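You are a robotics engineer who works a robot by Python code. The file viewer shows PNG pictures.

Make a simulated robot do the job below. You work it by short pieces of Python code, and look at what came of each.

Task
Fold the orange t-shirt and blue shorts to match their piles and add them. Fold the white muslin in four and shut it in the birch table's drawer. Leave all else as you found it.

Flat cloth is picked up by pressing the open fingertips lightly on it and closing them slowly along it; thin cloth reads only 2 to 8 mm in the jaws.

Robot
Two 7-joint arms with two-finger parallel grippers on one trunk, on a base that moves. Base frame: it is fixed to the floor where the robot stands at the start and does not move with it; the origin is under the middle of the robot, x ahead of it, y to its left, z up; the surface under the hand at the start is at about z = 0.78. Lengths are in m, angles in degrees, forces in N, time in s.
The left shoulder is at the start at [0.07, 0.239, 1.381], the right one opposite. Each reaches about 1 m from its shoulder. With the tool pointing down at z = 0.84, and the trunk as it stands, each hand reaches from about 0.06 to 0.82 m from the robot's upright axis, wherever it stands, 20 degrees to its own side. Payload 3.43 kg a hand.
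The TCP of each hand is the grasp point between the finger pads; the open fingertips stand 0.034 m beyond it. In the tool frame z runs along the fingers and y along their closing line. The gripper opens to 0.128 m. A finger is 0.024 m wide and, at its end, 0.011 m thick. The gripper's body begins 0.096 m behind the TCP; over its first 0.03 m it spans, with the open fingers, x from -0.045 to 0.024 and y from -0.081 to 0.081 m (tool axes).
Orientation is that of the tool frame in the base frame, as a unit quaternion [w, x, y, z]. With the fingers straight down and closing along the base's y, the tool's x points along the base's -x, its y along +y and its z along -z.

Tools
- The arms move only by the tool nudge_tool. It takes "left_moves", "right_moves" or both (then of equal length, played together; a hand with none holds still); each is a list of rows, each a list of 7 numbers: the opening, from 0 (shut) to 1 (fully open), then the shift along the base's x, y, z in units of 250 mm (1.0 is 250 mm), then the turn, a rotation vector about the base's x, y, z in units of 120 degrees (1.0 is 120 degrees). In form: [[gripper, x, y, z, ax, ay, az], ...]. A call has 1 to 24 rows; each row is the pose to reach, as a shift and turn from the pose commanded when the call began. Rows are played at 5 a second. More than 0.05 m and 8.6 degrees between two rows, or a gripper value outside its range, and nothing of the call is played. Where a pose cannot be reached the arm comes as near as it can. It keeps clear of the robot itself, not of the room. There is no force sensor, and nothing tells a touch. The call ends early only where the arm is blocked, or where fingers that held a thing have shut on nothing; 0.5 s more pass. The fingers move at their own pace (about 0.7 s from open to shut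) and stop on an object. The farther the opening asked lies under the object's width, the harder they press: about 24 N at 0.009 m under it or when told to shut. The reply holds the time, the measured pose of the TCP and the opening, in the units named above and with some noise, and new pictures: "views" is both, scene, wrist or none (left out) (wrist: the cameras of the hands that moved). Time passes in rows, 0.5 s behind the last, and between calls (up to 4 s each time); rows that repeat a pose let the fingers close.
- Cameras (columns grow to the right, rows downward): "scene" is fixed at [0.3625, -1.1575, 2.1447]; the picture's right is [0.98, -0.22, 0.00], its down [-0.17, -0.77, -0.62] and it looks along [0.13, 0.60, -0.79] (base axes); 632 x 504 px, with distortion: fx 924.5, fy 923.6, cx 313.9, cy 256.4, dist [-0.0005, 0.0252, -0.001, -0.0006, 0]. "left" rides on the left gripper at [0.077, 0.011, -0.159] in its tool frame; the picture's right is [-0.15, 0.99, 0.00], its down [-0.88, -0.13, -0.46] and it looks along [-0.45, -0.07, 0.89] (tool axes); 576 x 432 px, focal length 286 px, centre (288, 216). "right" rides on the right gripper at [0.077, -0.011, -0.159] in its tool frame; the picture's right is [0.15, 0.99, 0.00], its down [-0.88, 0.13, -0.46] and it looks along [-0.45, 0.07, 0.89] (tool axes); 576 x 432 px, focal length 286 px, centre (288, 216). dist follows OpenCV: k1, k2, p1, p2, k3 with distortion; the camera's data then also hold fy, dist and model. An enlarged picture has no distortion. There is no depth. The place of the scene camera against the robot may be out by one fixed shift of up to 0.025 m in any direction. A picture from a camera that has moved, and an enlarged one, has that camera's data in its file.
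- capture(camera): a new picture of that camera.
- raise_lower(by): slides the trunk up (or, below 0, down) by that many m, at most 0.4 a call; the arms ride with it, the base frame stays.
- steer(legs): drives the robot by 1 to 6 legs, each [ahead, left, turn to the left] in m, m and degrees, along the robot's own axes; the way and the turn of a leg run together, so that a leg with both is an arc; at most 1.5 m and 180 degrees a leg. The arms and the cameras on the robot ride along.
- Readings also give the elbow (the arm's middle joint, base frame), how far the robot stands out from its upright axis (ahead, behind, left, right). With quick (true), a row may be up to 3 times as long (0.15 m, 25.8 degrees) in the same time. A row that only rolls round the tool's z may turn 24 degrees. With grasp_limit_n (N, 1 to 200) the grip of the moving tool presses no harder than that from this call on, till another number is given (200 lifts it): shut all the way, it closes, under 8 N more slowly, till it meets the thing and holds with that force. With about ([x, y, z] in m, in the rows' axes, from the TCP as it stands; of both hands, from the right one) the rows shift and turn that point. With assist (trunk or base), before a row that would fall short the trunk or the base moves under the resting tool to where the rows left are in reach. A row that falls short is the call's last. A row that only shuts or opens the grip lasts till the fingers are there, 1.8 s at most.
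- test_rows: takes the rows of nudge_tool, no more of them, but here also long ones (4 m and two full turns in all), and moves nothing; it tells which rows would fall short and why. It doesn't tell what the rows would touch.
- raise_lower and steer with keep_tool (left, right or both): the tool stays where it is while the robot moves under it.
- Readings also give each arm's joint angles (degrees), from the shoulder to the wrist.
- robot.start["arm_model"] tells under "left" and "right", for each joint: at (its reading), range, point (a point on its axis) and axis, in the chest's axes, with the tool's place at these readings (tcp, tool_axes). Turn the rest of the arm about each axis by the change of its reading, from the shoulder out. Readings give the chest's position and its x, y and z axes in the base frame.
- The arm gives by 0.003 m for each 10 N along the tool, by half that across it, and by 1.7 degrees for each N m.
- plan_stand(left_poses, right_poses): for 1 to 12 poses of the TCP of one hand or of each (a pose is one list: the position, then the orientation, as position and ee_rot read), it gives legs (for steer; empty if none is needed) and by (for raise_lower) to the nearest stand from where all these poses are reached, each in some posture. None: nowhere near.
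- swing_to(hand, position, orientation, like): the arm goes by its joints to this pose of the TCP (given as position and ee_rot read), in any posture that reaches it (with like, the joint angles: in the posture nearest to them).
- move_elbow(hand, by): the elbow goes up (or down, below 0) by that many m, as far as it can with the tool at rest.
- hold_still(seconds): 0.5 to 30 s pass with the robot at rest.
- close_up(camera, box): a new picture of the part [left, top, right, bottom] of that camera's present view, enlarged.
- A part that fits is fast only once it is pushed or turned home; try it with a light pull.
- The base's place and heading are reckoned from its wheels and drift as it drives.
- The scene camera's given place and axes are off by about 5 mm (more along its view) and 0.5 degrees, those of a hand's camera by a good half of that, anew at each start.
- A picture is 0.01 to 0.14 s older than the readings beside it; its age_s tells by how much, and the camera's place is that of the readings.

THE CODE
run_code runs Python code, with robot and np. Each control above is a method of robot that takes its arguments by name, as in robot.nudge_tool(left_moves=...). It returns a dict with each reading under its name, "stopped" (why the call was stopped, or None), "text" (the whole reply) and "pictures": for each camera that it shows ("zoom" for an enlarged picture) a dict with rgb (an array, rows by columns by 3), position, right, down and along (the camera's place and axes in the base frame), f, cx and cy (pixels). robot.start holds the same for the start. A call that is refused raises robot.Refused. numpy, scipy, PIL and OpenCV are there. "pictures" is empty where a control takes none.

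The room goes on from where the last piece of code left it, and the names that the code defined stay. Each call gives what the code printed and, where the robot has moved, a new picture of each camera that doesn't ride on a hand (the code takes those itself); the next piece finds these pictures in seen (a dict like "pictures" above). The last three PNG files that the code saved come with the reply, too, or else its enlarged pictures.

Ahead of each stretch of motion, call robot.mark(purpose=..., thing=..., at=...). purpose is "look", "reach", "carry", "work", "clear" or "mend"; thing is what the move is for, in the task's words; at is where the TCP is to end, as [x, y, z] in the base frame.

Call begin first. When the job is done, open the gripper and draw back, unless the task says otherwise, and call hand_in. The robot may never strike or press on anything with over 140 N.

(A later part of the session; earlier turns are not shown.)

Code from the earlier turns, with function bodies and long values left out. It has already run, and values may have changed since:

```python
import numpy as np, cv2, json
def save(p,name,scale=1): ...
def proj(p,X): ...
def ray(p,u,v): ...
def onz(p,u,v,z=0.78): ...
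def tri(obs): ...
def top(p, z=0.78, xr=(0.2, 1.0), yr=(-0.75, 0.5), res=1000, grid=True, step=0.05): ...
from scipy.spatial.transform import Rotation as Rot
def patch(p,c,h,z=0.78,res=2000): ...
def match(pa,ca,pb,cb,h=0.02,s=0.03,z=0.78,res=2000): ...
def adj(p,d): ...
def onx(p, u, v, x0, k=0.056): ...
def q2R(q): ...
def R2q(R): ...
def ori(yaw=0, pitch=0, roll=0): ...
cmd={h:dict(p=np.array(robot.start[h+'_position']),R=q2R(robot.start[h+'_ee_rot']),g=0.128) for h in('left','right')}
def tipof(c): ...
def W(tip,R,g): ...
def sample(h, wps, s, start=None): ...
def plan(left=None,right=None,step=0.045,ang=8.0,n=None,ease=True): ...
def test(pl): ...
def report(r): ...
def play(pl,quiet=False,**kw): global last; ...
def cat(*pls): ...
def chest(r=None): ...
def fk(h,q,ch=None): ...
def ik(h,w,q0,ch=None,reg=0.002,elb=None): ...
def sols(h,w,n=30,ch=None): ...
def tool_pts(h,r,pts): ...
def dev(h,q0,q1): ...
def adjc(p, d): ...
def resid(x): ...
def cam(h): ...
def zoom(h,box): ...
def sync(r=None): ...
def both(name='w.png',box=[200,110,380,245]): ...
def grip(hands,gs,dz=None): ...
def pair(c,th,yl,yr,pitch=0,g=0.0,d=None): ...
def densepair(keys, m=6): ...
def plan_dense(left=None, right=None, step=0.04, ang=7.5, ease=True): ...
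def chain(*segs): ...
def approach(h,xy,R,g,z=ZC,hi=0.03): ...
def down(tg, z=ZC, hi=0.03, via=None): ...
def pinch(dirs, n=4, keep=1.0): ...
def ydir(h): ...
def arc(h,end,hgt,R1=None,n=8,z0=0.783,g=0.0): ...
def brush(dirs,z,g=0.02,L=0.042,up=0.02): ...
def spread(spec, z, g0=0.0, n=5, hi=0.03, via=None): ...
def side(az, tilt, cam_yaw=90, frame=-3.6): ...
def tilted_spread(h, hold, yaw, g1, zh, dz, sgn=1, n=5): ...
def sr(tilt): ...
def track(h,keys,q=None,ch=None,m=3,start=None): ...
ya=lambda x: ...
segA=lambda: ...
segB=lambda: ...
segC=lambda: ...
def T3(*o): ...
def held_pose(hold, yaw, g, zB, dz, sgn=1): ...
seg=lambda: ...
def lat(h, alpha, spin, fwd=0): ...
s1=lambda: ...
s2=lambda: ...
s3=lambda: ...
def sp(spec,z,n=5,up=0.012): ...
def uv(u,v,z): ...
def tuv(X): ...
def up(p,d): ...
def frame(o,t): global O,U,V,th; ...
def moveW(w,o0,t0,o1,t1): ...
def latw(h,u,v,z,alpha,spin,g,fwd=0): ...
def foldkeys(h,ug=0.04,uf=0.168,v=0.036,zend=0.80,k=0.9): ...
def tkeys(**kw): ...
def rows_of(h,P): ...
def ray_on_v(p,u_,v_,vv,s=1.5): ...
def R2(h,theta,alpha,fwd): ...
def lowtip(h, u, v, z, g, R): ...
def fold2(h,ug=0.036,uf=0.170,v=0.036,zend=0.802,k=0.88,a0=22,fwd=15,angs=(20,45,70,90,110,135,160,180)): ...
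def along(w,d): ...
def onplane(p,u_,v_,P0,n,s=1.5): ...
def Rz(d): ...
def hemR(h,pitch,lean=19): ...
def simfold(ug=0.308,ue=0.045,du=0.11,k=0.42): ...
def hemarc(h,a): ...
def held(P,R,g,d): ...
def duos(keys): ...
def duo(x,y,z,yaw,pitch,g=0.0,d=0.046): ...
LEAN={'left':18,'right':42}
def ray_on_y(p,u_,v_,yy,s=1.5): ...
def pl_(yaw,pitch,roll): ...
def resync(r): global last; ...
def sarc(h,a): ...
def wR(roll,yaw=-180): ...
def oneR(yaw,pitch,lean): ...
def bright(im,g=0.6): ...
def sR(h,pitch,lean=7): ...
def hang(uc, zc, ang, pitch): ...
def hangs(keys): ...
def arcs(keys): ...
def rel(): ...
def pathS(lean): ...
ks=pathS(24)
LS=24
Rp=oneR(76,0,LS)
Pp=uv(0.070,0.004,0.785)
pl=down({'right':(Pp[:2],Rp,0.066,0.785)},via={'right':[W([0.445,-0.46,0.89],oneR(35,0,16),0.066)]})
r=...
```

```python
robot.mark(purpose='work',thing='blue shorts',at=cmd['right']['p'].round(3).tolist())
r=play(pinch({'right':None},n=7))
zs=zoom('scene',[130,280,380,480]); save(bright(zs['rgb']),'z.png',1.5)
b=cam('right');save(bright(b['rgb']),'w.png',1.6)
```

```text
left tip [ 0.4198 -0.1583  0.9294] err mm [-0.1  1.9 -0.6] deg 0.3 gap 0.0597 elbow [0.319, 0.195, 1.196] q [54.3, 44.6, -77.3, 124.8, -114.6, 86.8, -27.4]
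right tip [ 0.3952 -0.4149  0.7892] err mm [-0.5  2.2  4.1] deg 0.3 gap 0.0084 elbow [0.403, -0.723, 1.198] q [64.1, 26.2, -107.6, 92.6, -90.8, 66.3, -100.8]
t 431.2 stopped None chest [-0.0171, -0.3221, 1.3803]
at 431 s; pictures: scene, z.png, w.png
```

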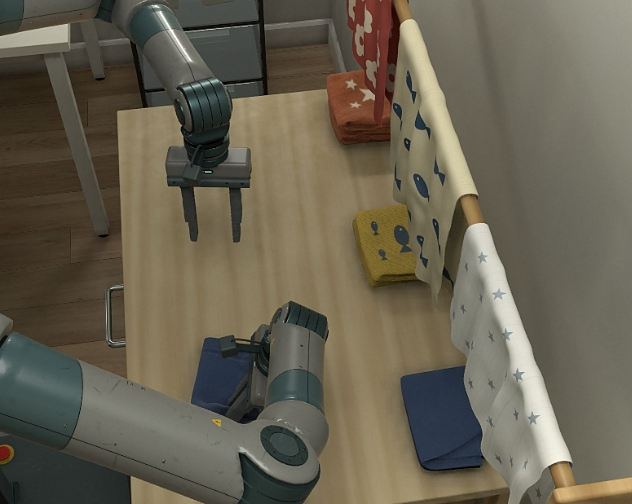

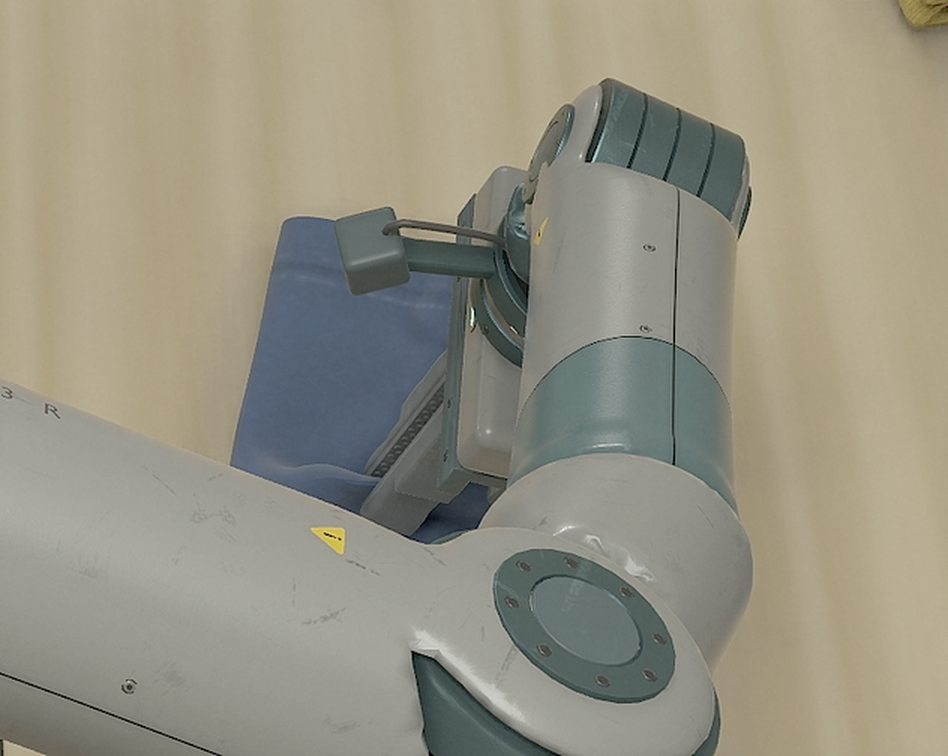

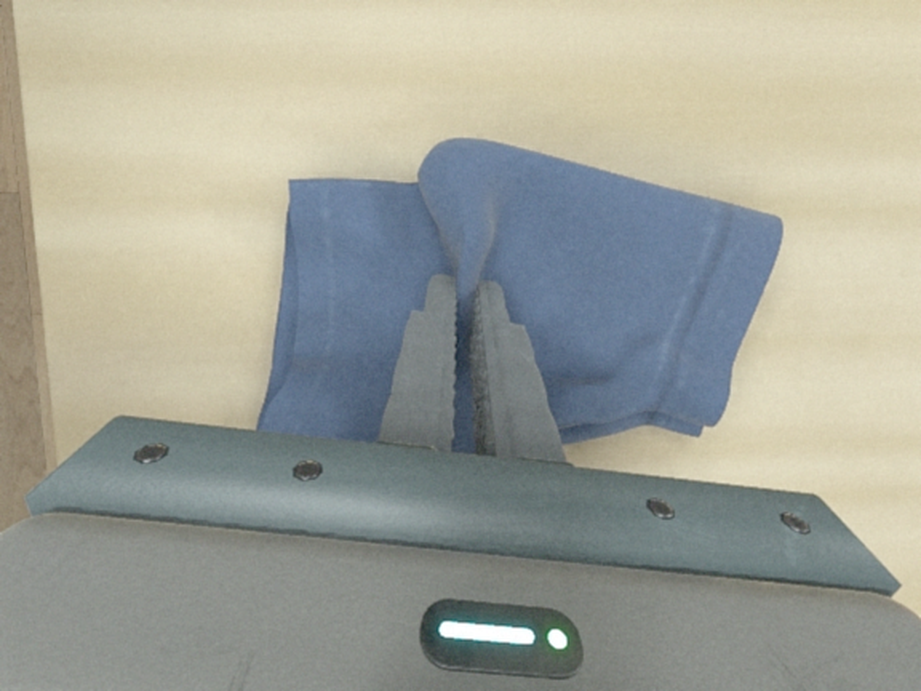

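```python
pl=plan(right=[W([*Pp[:2],0.84],Rp,0),W([0.41,-0.422,0.92],oneR(72,0,LS),0),W([0.45,-0.44,0.965],oneR(50,3,LS),0),W([0.51,-0.465,0.97],oneR(15,15,LS),0)],step=0.035)
r=test(pl)
if 'every row' in r['text']:
    robot.mark(purpose='carry',thing='blue shorts',at=pl['right'][-1]['p'].round(3).tolist())
    r=play(pl)
    zs=zoom('scene',[180,250,480,490]); save(bright(zs['rgb']),'z.png',1.5)
    a=cam('left');b=cam('right');save(np.hstack([bright(a['rgb']),bright(b['rgb'])]),'w.png',1.3)
```

```text
13 rows: every row is in reach
left tip [ 0.4201 -0.1588  0.9296] err mm [ 0.3  1.3 -0.4] deg 0.3 gap 0.0597 elbow [0.318, 0.195, 1.196] q [54.3, 44.6, -77.3, 124.8, -114.6, 86.8, -27.4]
right tip [ 0.5089 -0.4642  0.9709] err mm [-1.   0.7  0.9] deg 0.2 gap 0.0078 elbow [0.325, -0.88, 1.295] q [73.4, 52.0, -96.9, 118.0, -105.1, 49.6, -41.3]
t 434.3 stopped None chest [-0.0163, -0.323, 1.3809]
at 435 s; pictures: scene, z.png, w.png
```

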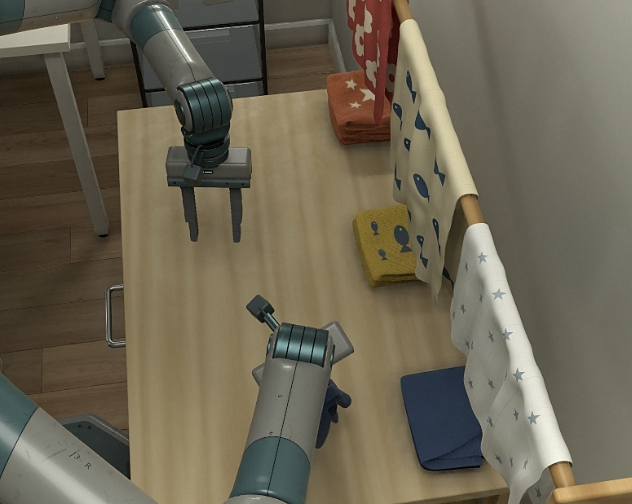

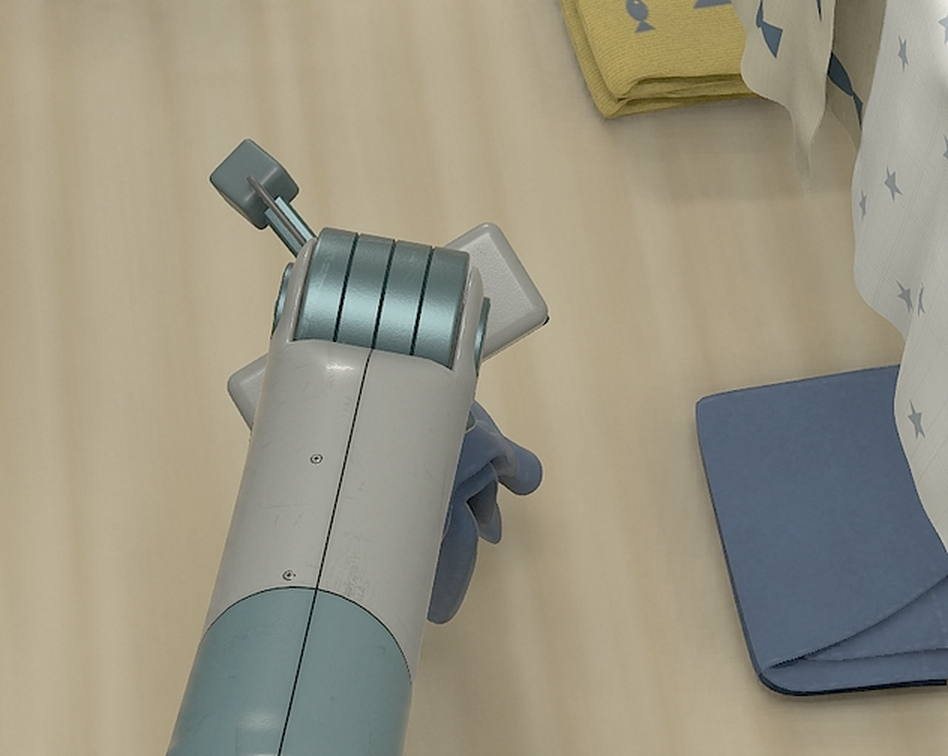

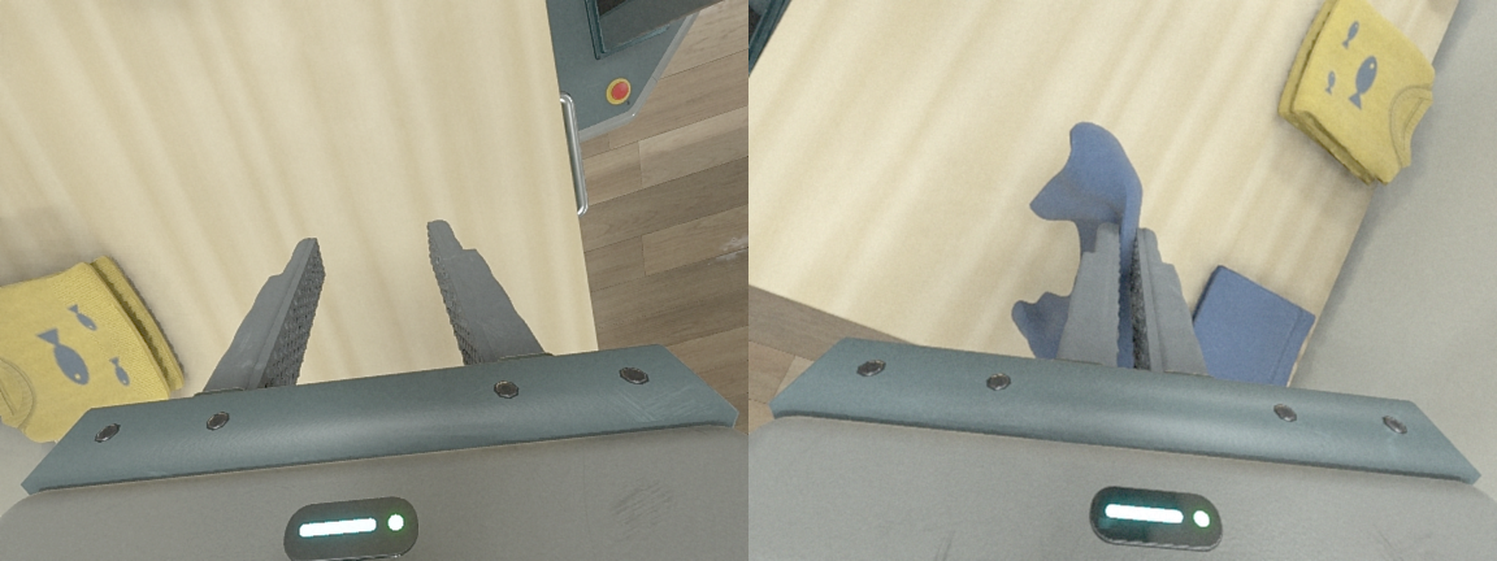

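```python
pl=plan(right=[W([0.555,-0.48,0.968],oneR(3,35,LS),0),W([0.59,-0.488,0.965],oneR(-3.5,50,LS),0)],step=0.035,ang=6)
r=test(pl)
if 'every row' in r['text']:
    robot.mark(purpose='carry',thing='blue shorts',at=pl['right'][-1]['p'].round(3).tolist())
    r=play(pl)
    zs=zoom('scene',[280,290,490,480]); save(bright(zs['rgb']),'z.png',1.6)
    b=cam('right');save(bright(b['rgb']),'w.png',1.6)
```

```text
8 rows: every row is in reach
left tip [ 0.4203 -0.1588  0.9294] err mm [ 0.5  1.3 -0.6] deg 0.3 gap 0.0597 elbow [0.319, 0.195, 1.196] q [54.3, 44.6, -77.3, 124.7, -114.6, 86.8, -27.5]
right tip [ 0.5897 -0.4877  0.9647] err mm [-0.2  0.4 -0.2] deg 0.2 gap 0.0078 elbow [0.189, -0.856, 1.101] q [22.7, 46.5, -49.0, 123.4, -163.7, 52.6, -31.7]
t 440.8 stopped None chest [-0.0167, -0.323, 1.3805]
at 442 s; pictures: scene, z.png, w.png
```

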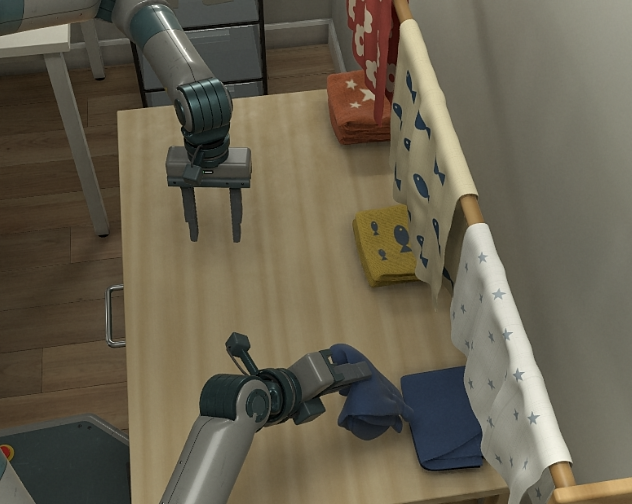

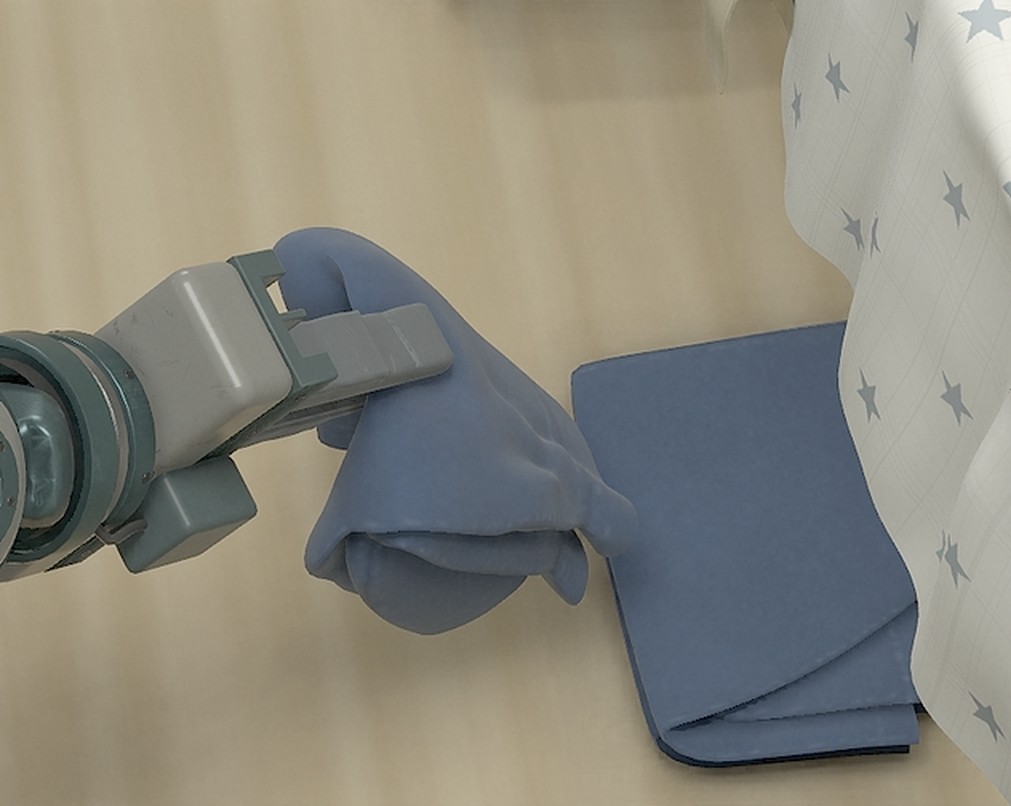

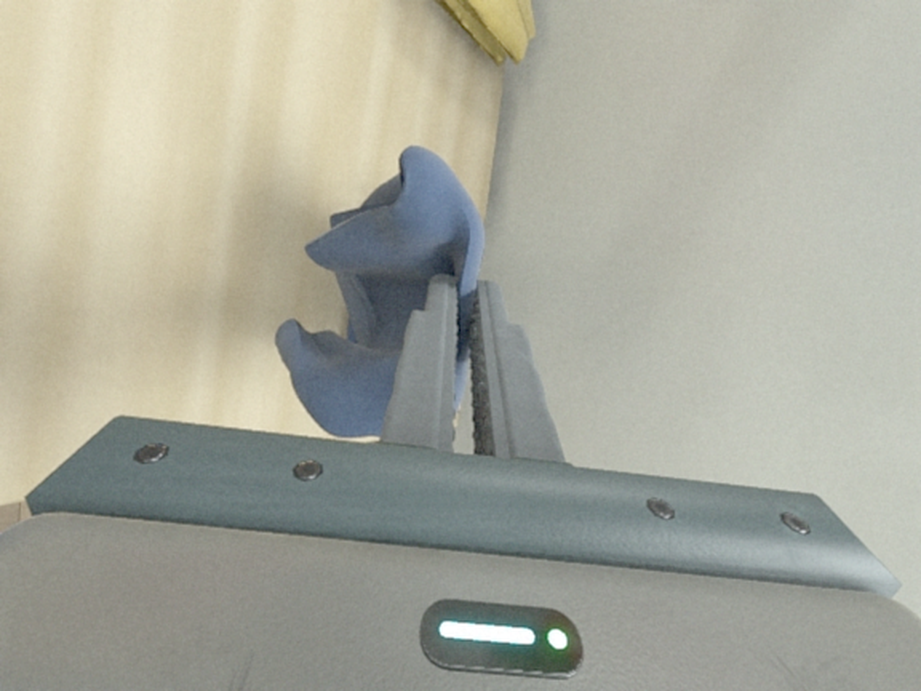

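```python
print(LEAN)
ks=[W([0.55,-0.47,0.925],oneR(-3.5,48,LS),0),W([0.50,-0.45,0.865],oneR(-3.5,45,LS),0),W([0.44,-0.43,0.82],oneR(-3.5,42,LS),0),W([0.38,-0.42,0.80],oneR(-3.5,40,LS),0)]
_=track('right',ks); pl=plan(right=ks,step=0.025); r=test(pl)
```

```text
{'left': 18, 'right': 42}
r [ 0.55 -0.47  0.92] [   6.   35.  -32.  124. -163.   56.  -50.] 0.0 elb [ 0.11 -0.79  1.02] wr [ 0.36 -0.57  1.09] d 0.43
r [ 0.5  -0.45  0.86] [  -8.   20.  -20.  122. -163.   57.  -68.] 0.0 elb [ 0.02 -0.7   0.97] wr [ 0.32 -0.55  1.04] d 0.44
r [ 0.44 -0.43  0.82] [ -19.    8.  -13.  122. -163.   56.  -83.] 0.0 elb [-0.06 -0.62  0.97] wr [ 0.27 -0.53  1.  ] d 0.44
r [ 0.38 -0.42  0.8 ] [ -27.    3.  -10.  123. -163.   54.  -90.] 0.0 elb [-0.12 -0.58  0.99] wr [ 0.22 -0.52  0.99] d 0.43
13 rows: every row is in reach
at 442 s; pictures: scene
```

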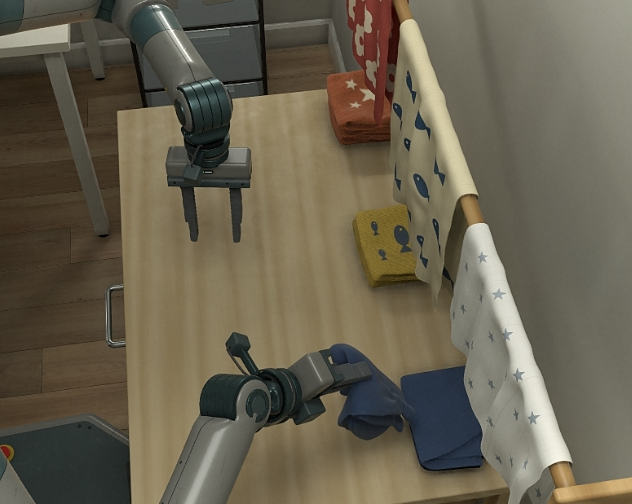

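```python
ks=[W([0.565,-0.475,0.915],oneR(-3.5,50,LS),0),W([0.515,-0.455,0.868],oneR(-3.5,49,LS),0),W([0.455,-0.435,0.832],oneR(-3.5,46,LS),0),W([0.39,-0.42,0.805],oneR(-3.5,42,LS),0)]
pl=plan(right=ks,step=0.022); r=test(pl)
if 'every row' in r['text']:
    robot.mark(purpose='work',thing='blue shorts',at=pl['right'][-1]['p'].round(3).tolist())
    r=play(pl)
    zs=zoom('scene',[170,300,400,480]); save(bright(zs['rgb']),'z.png',1.6)
    a=cam('left');b=cam('right');save(np.hstack([bright(a['rgb']),bright(b['rgb'])]),'w.png',1.3)
```

```text
14 rows: every row is in reach
left tip [ 0.42   -0.158   0.9295] err mm [ 0.1  2.2 -0.5] deg 0.3 gap 0.0597 elbow [0.319, 0.195, 1.196] q [54.4, 44.6, -77.3, 124.5, -114.5, 86.7, -27.6]
right tip [ 0.3887 -0.4186  0.8059] err mm [-1.2  1.3  0.9] deg 0.2 gap 0.0078 elbow [-0.116, -0.585, 0.985] q [-26.8, 3.9, -10.7, 123.6, -163.6, 52.3, -89.8]
t 446.2 stopped None chest [-0.0186, -0.3217, 1.3805]
at 446 s; pictures: scene, z.png, w.png
```

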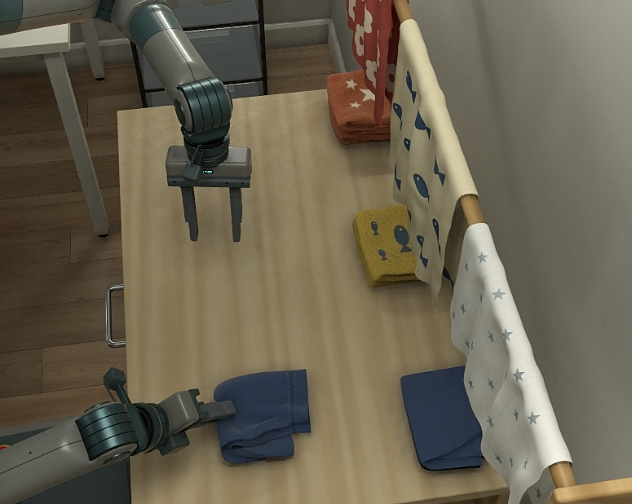

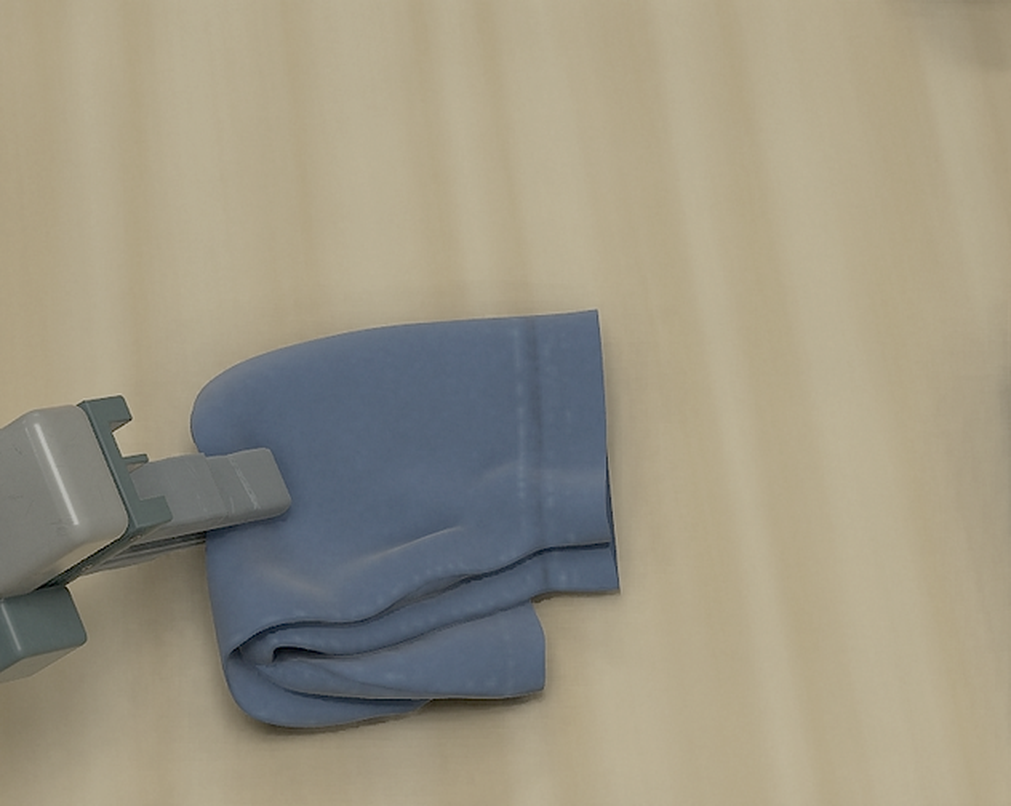

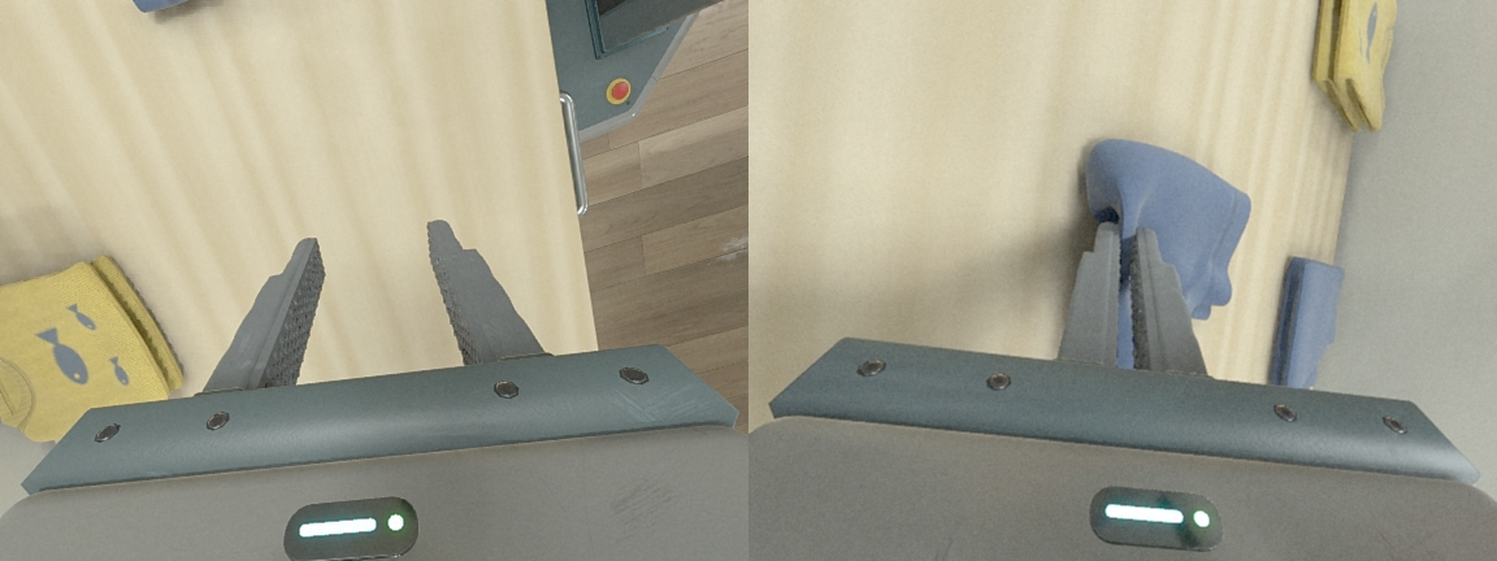

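```python
zs=zoom('scene',[205,395,315,475]); save(bright(zs['rgb'],0.5),'z.png',1.8)
zb=zoom('right',[220,90,420,260]); save(bright(zb['rgb'],0.55),'w.png',1.8)
s=cam('scene');save(bright(top(s,0.795,(0.3,0.85),(-0.62,-0.3),1800)),'t.png')
```

```text
at 446 s; pictures: z.png, w.png, t.png
```

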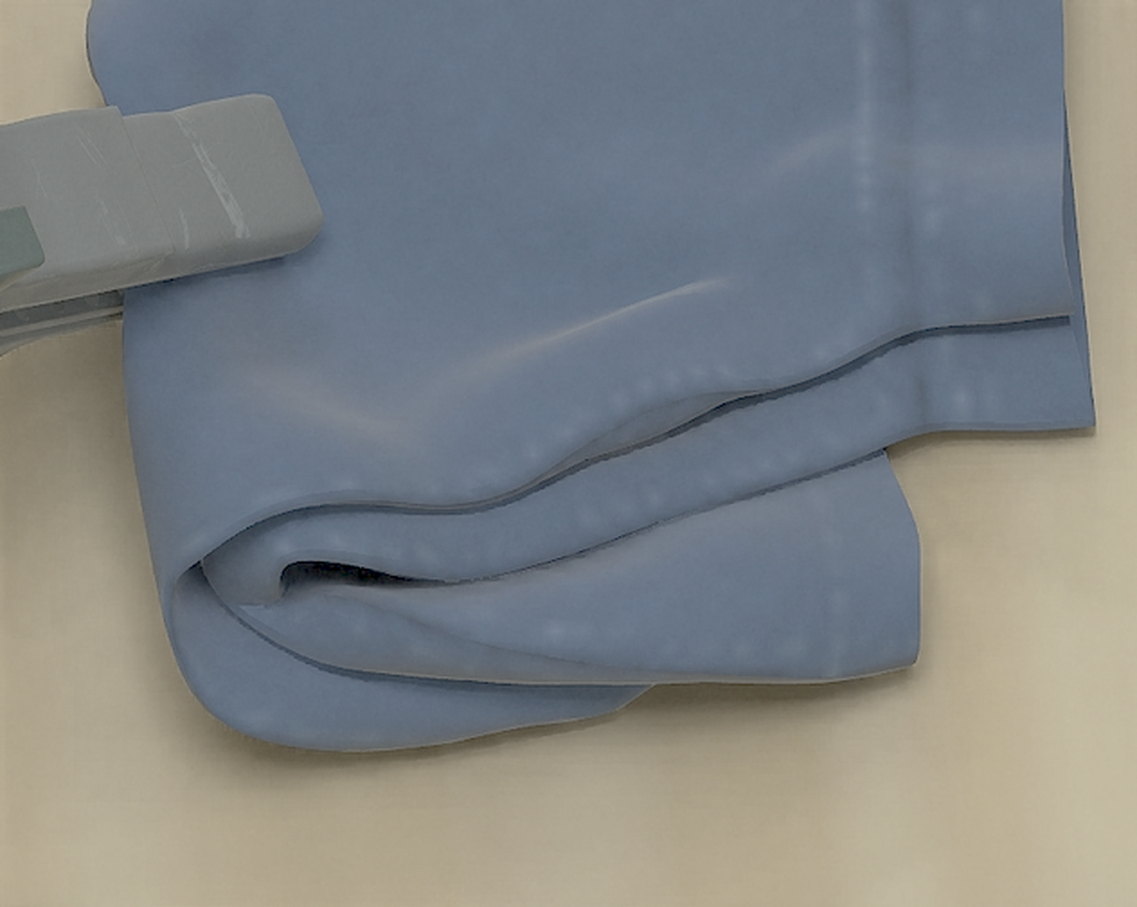

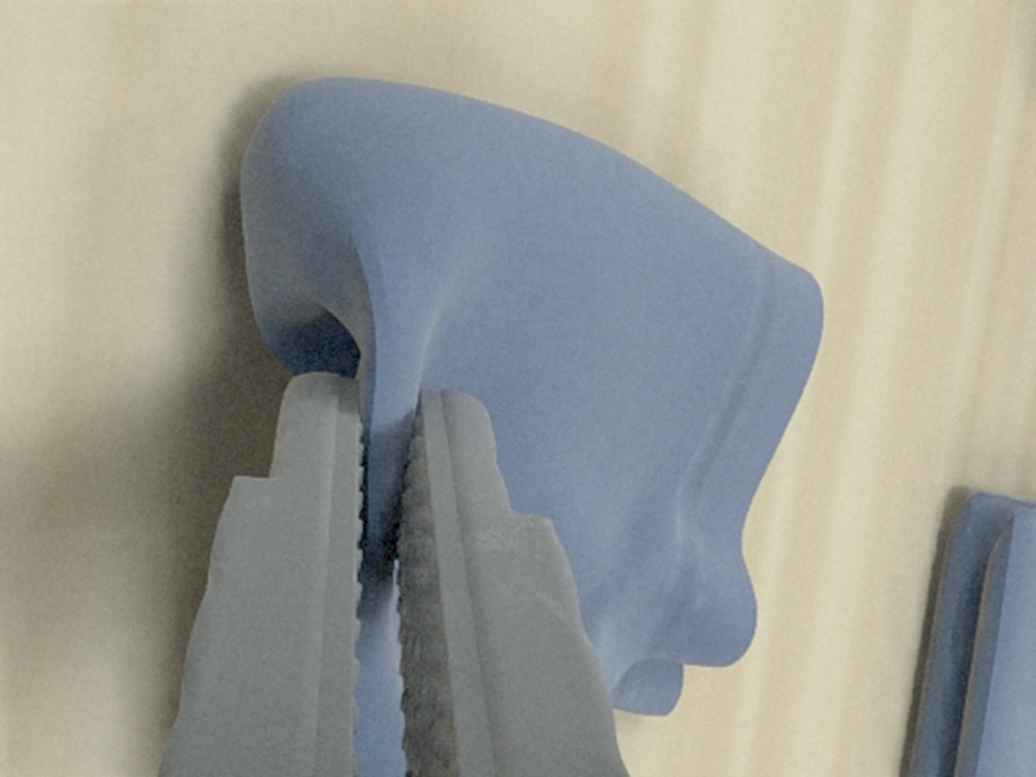

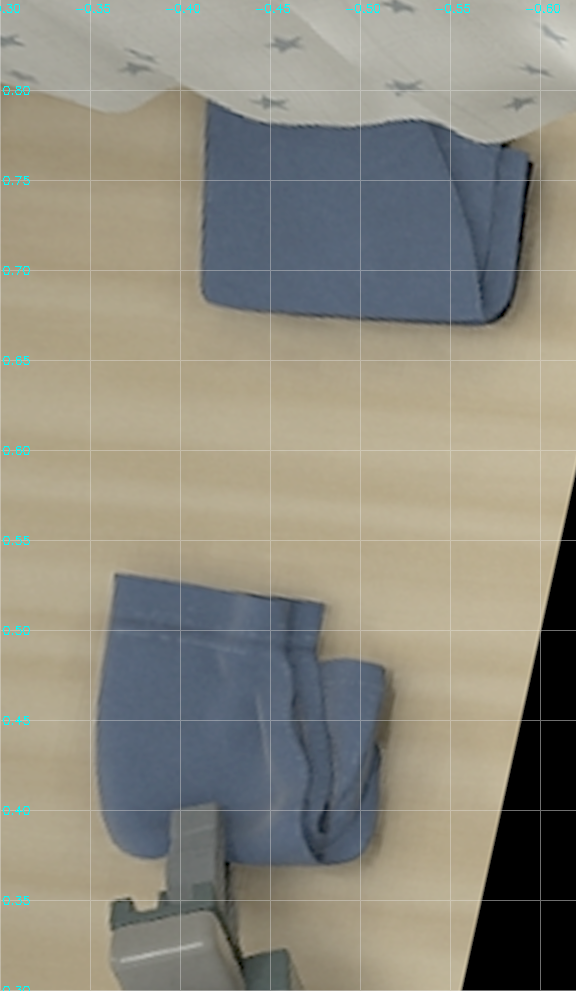

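```python
R=cmd['right']['R']; T=tipof(cmd['right']); dd=np.array([1,0,1.])/2**.5
P0=T-(R.apply([0,1,0])*np.sign(R.apply([0,1,0])@dd))*0.004
LEAN={'left':22,'right':30}
hov=duo(0.375,-0.43,0.87,-3.5,8,0.056,d=0.055)
ax=R.apply([0,0,1])
pl=chain(lambda:{'right':[held(P0,R,g,dd) for g in(0.016,0.03,0.04)]},
         lambda:plan(right=[held(P0-np.array([0.03,0,-0.004]),R,0.045,dd),W([0.35,-0.45,0.85],oneR(-3.5,28,LS+2),0.05),hov['right']],
                     left=[W([0.41,-0.19,0.925],sR('left',1,9),0.058),W([0.39,-0.29,0.90],sR('left',4,15),0.056),hov['left']]))
r=test(pl)
if 'every row' in r['text']:
    robot.mark(purpose='clear',thing='blue shorts',at=pl['right'][-1]['p'].round(3).tolist())
    r=play(pl)
    zs=zoom('scene',[170,300,400,480]); save(bright(zs['rgb']),'z.png',1.6)
    a=cam('left');b=cam('right');save(np.hstack([bright(a['rgb']),bright(b['rgb'])]),'w.png',1.3)
```

```text
10 rows: every row is in reach
left tip [ 0.3782 -0.3741  0.8693] err mm [-0.1  1.  -0.7] deg 0.2 gap 0.0567 elbow [0.313, 0.064, 1.076] q [40.0, 24.2, -79.9, 121.2, -140.9, 78.3, -7.0]
right tip [ 0.371  -0.4849  0.8703] err mm [-0.7  0.   0.2] deg 0.1 gap 0.0548 elbow [0.022, -0.67, 0.967] q [-8.1, 14.7, -1.2, 128.9, -136.2, 101.5, -67.4]
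t 449.2 stopped None chest [-0.018, -0.3233, 1.3812]
at 449 s; pictures: scene, z.png, w.png
```

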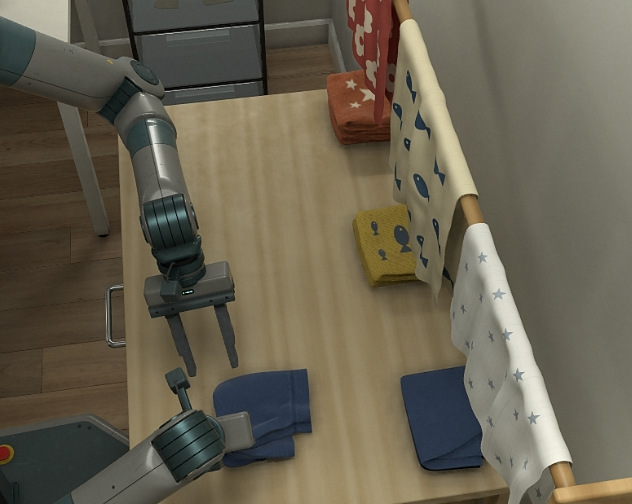

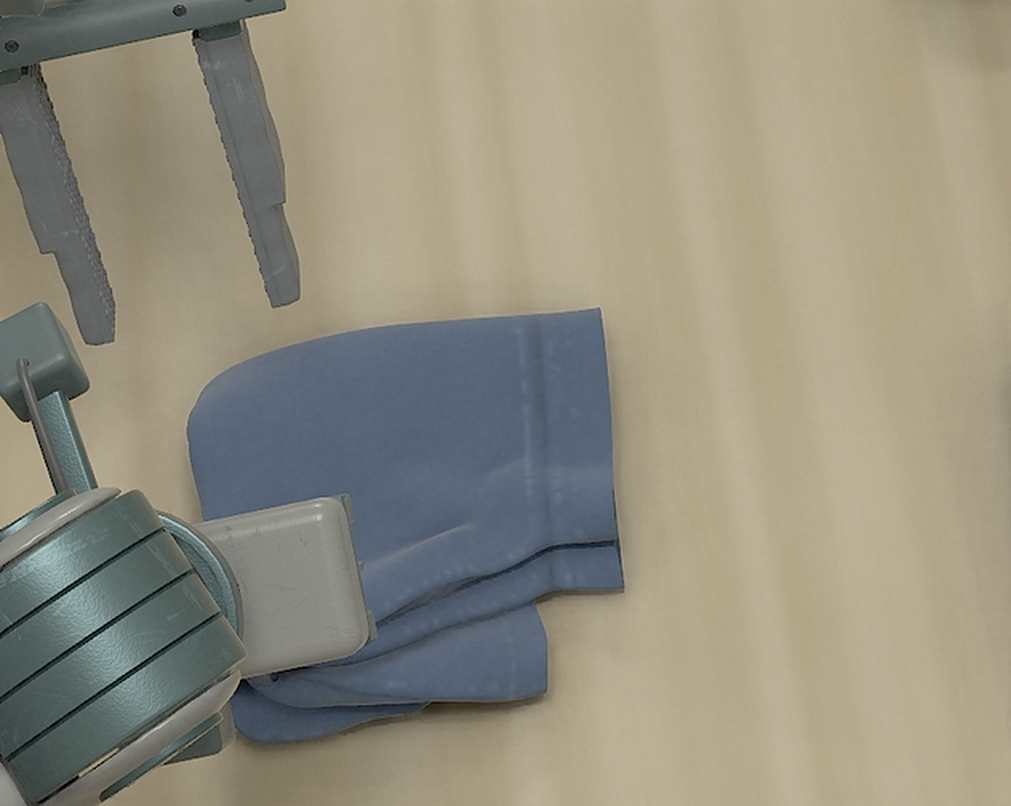

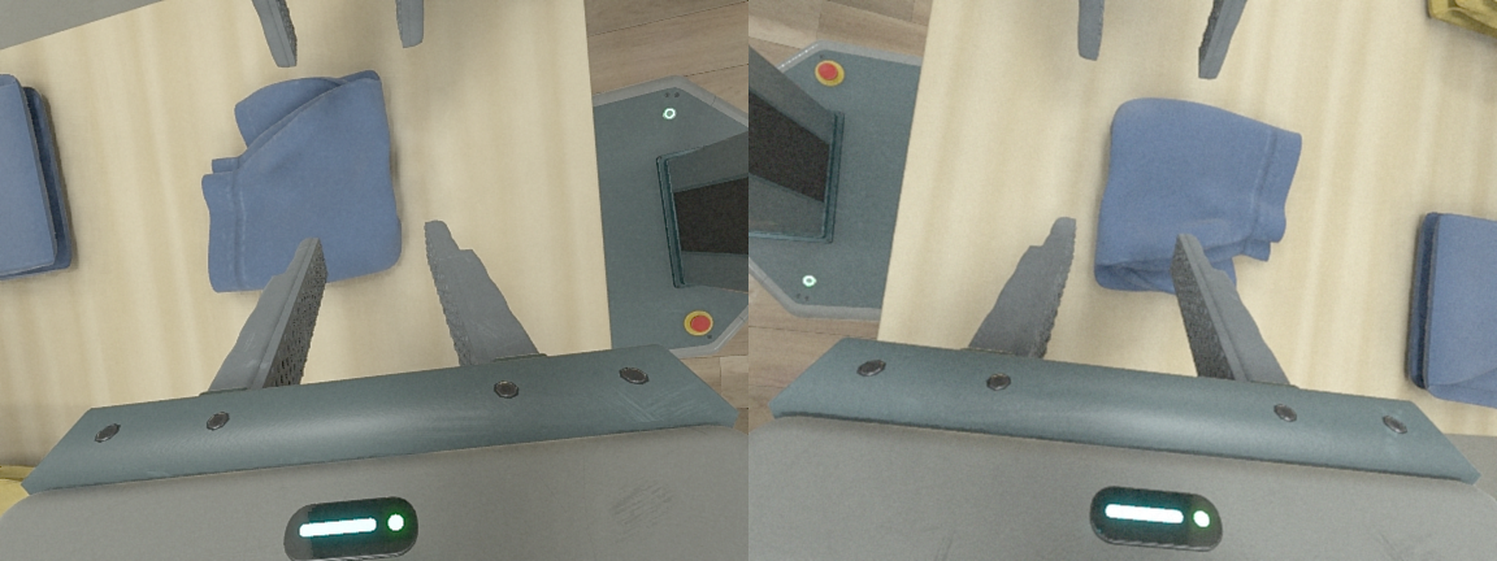

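```python
za=zoom('left',[130,40,370,240]); zb=zoom('right',[230,55,470,245])
save(np.hstack([bright(za['rgb']),bright(zb['rgb'])]),'w.png',1.4)
save(np.hstack([bright(top(p_,0.795,(0.3,0.6),(-0.57,-0.3),2200,step=0.025)) for p_ in(a,b,zs)]),'t.png')
```

```text
at 449 s; pictures: w.png, t.png
```

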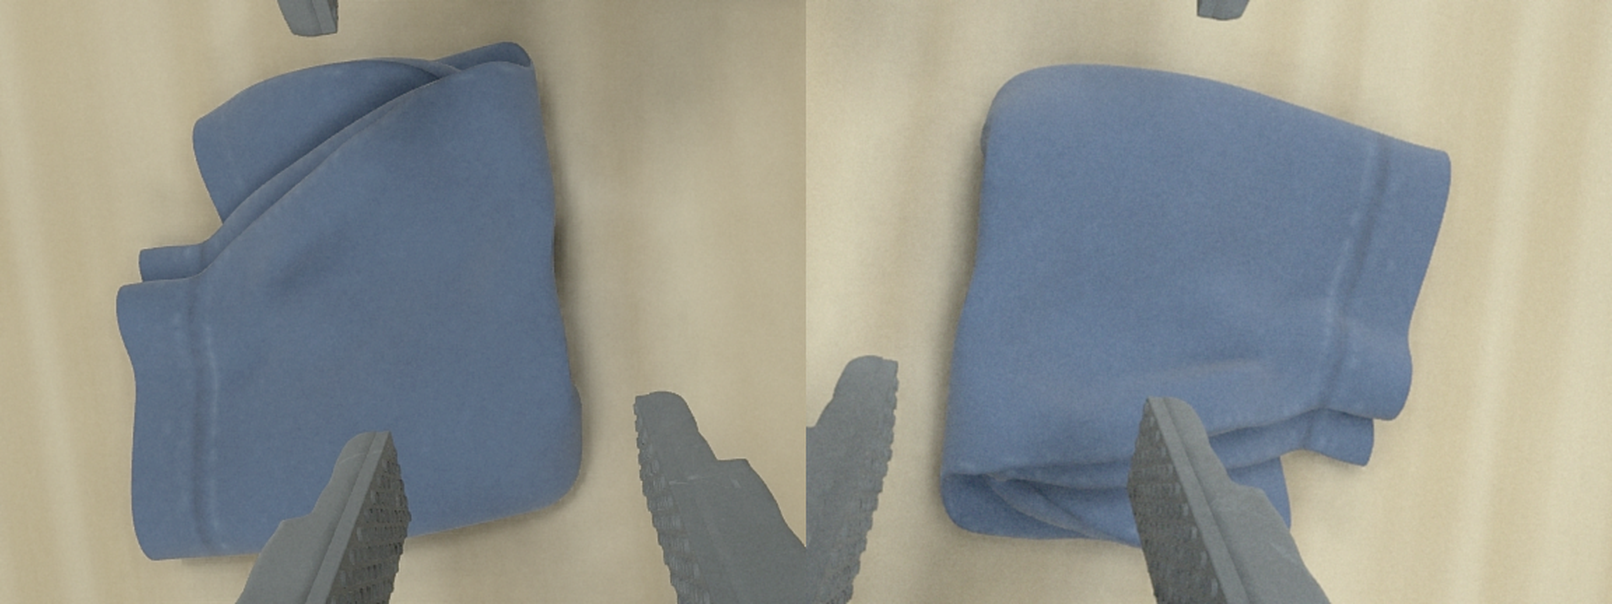

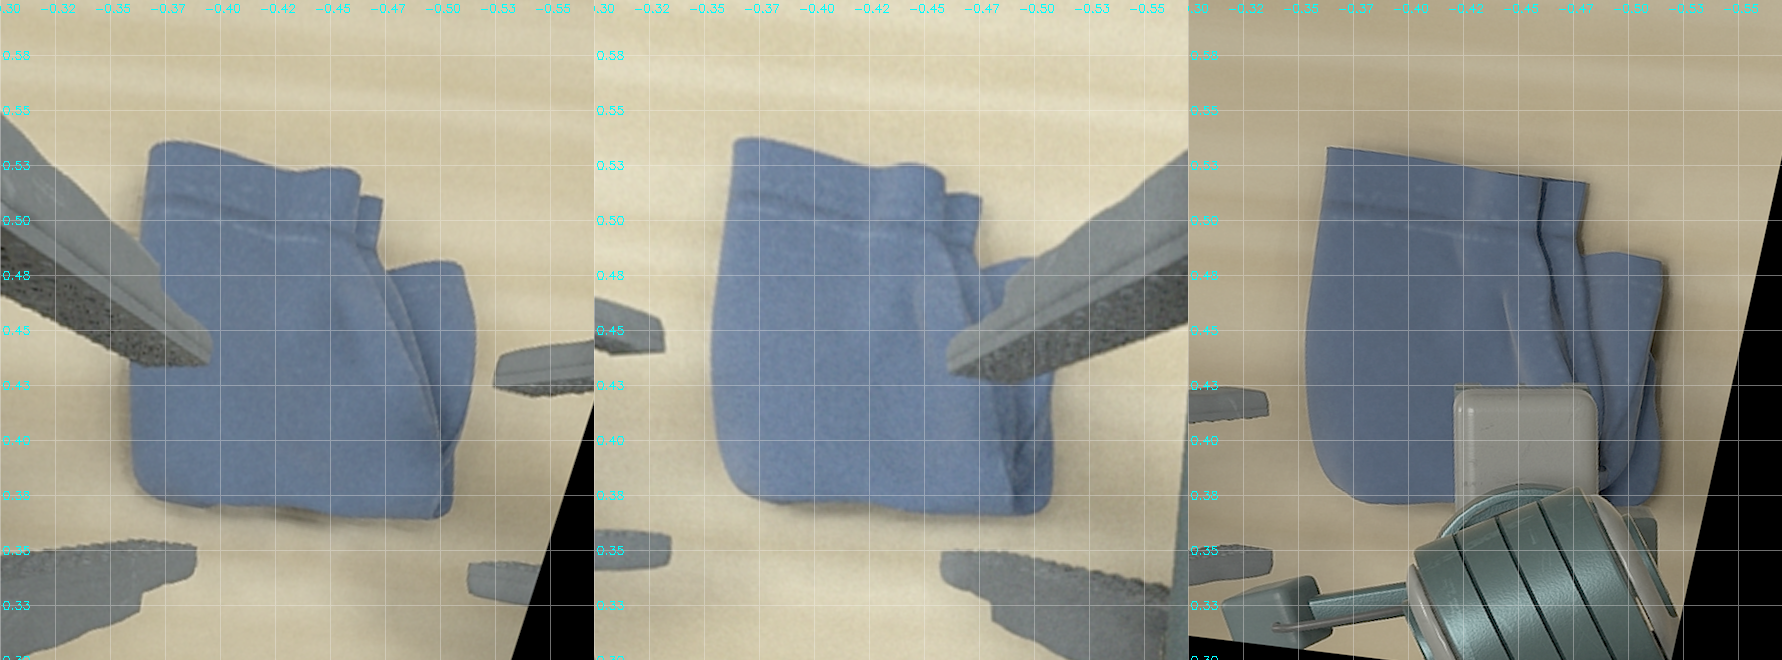

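```python
yawP=-4.0; dX=Rz(yawP).apply([1,0,0]); G0=0.056
def dR(h,pitch,yaw=yawP):
    s=1 if h=='left' else -1
    return Rz(yaw)*Rot.from_rotvec([0,-np.radians(pitch),0])*ori(s*90,0,-s*LEAN[h])
PP={'left':np.array([0.412,-0.391,0.7935]),'right':np.array([0.4065,-0.470,0.794])}
G={h:held(PP[h],dR(h,10),G0,-dX) for h in PP}
for h in G: print(h,tipof(G[h]).round(4),'pusher',(2*tipof(G[h])-PP[h]).round(4))
carry=[(0.41,-0.432,0.86,-4,20,0,0.04),(0.45,-0.445,0.95,-4,35,0,0.04),(0.56,-0.475,0.965,-3,50,0,0.04),(0.70,-0.494,0.96,-2.5,60,0,0.04),(0.80,-0.500,0.935,-2.5,62,0,0.04),(0.77,-0.499,0.878,-2.5,60,0,0.04),(0.708,-0.496,0.825,-2.5,50,0,0.04)]
D=duos(carry)
tkeys(**{h:[G[h]]+D[h] for h in G})
for h in G: track(h,[G[h]]+D[h])
```

```text
left [ 0.3845 -0.3891  0.7886] pusher [ 0.357  -0.3872  0.7838]
right [ 0.379  -0.4681  0.7891] pusher [ 0.3515 -0.4662  0.7843]
left hand would fall short: row 4, 5, 6, 7, 8 (row 4: joint 5 at its end (1 is at the shoulder); short by 0.104 m and 15.0 degrees; another posture of the arm reaches the last pose; with assist the robot looks for a place from which the rows are in reach)
l [ 0.38 -0.39  0.79] [  36.   22.  -83.  109. -148.   68.  -12.] 0.0 elb [0.29 0.05 1.05] wr [ 0.35 -0.29  1.04] d 0.50
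l [ 0.41 -0.39  0.86] [  38.   22.  -82.  119. -155.   75.   -8.] 0.0 elb [0.31 0.05 1.06] wr [ 0.33 -0.29  1.1 ] d 0.45
l [ 0.45 -0.41  0.95] [  70.   17. -111.  126. -163.   75.   24.] 0.12 elb [0.44 0.01 1.22] wr [ 0.32 -0.29  1.16] d 0.41
l [ 0.56 -0.44  0.96] [  99.  -11. -144.  112. -163.   64.   65.] 2.91 elb [ 0.46 -0.18  1.42] wr [ 0.38 -0.35  1.14] d 0.49
l [ 0.7  -0.45  0.96] [  95.  -12. -146.   88. -163.   52.   57.] 4.5 elb [ 0.46 -0.19  1.39] wr [ 0.49 -0.38  1.11] d 0.60
l [ 0.8  -0.46  0.94] [  86.  -13. -146.   61. -163.   34.   49.] 4.66 elb [ 0.46 -0.19  1.32] wr [ 0.59 -0.39  1.08] d 0.69
l [ 0.77 -0.46  0.88] [  80.  -13. -146.   59. -163.   35.   48.] 5.19 elb [ 0.45 -0.2   1.28] wr [ 0.57 -0.39  1.04] d 0.70
l [ 0.71 -0.46  0.82] [  43.    5.  -70.   66. -163.   36.  -36.] 4.71 elb [ 0.35 -0.07  1.07] wr [ 0.55 -0.33  1.  ] d 0.68
r [ 0.38 -0.47  0.79] [ -11.   12.   -4.  117. -142.   88.  -76.] 0.0 elb [-0.   -0.65  0.96] wr [ 0.33 -0.6   1.02] d 0.46
r [ 0.41 -0.47  0.86] [ -10.   13.   -3.  127. -143.   88.  -75.] 0.0 elb [ 0.   -0.66  0.97] wr [ 0.32 -0.6   1.08] d 0.41
r [ 0.45 -0.48  0.95] [  -8.   14.   -0.  136. -143.   85.  -77.] 0.0 elb [ 0.02 -0.67  0.97] wr [ 0.3  -0.61  1.14] d 0.35
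r [ 0.56 -0.51  0.96] [  -2.   16.    1.  124. -139.   69.  -90.] 0.0 elb [ 0.07 -0.68  0.97] wr [ 0.37 -0.64  1.12] d 0.43
r [ 0.7  -0.53  0.96] [  12.   15.   -1.  100. -133.   54. -106.] 0.0 elb [ 0.17 -0.67  0.98] wr [ 0.49 -0.66  1.08] d 0.55
r [ 0.8  -0.54  0.94] [  24.   14.   -4.   76. -125.   45. -119.] 0.0 elb [ 0.25 -0.66  1.02] wr [ 0.59 -0.67  1.04] d 0.64
r [ 0.77 -0.54  0.88] [  20.   13.   -4.   75. -122.   42. -124.] 0.0 elb [ 0.22 -0.66  1.  ] wr [ 0.56 -0.66  0.99] d 0.65
r [ 0.71 -0.54  0.82] [  14.   14.   -4.   80. -128.   49. -114.] 0.0 elb [ 0.18 -0.66  0.99] wr [ 0.52 -0.66  0.98] d 0.63
at 449 s; pictures: scene
```

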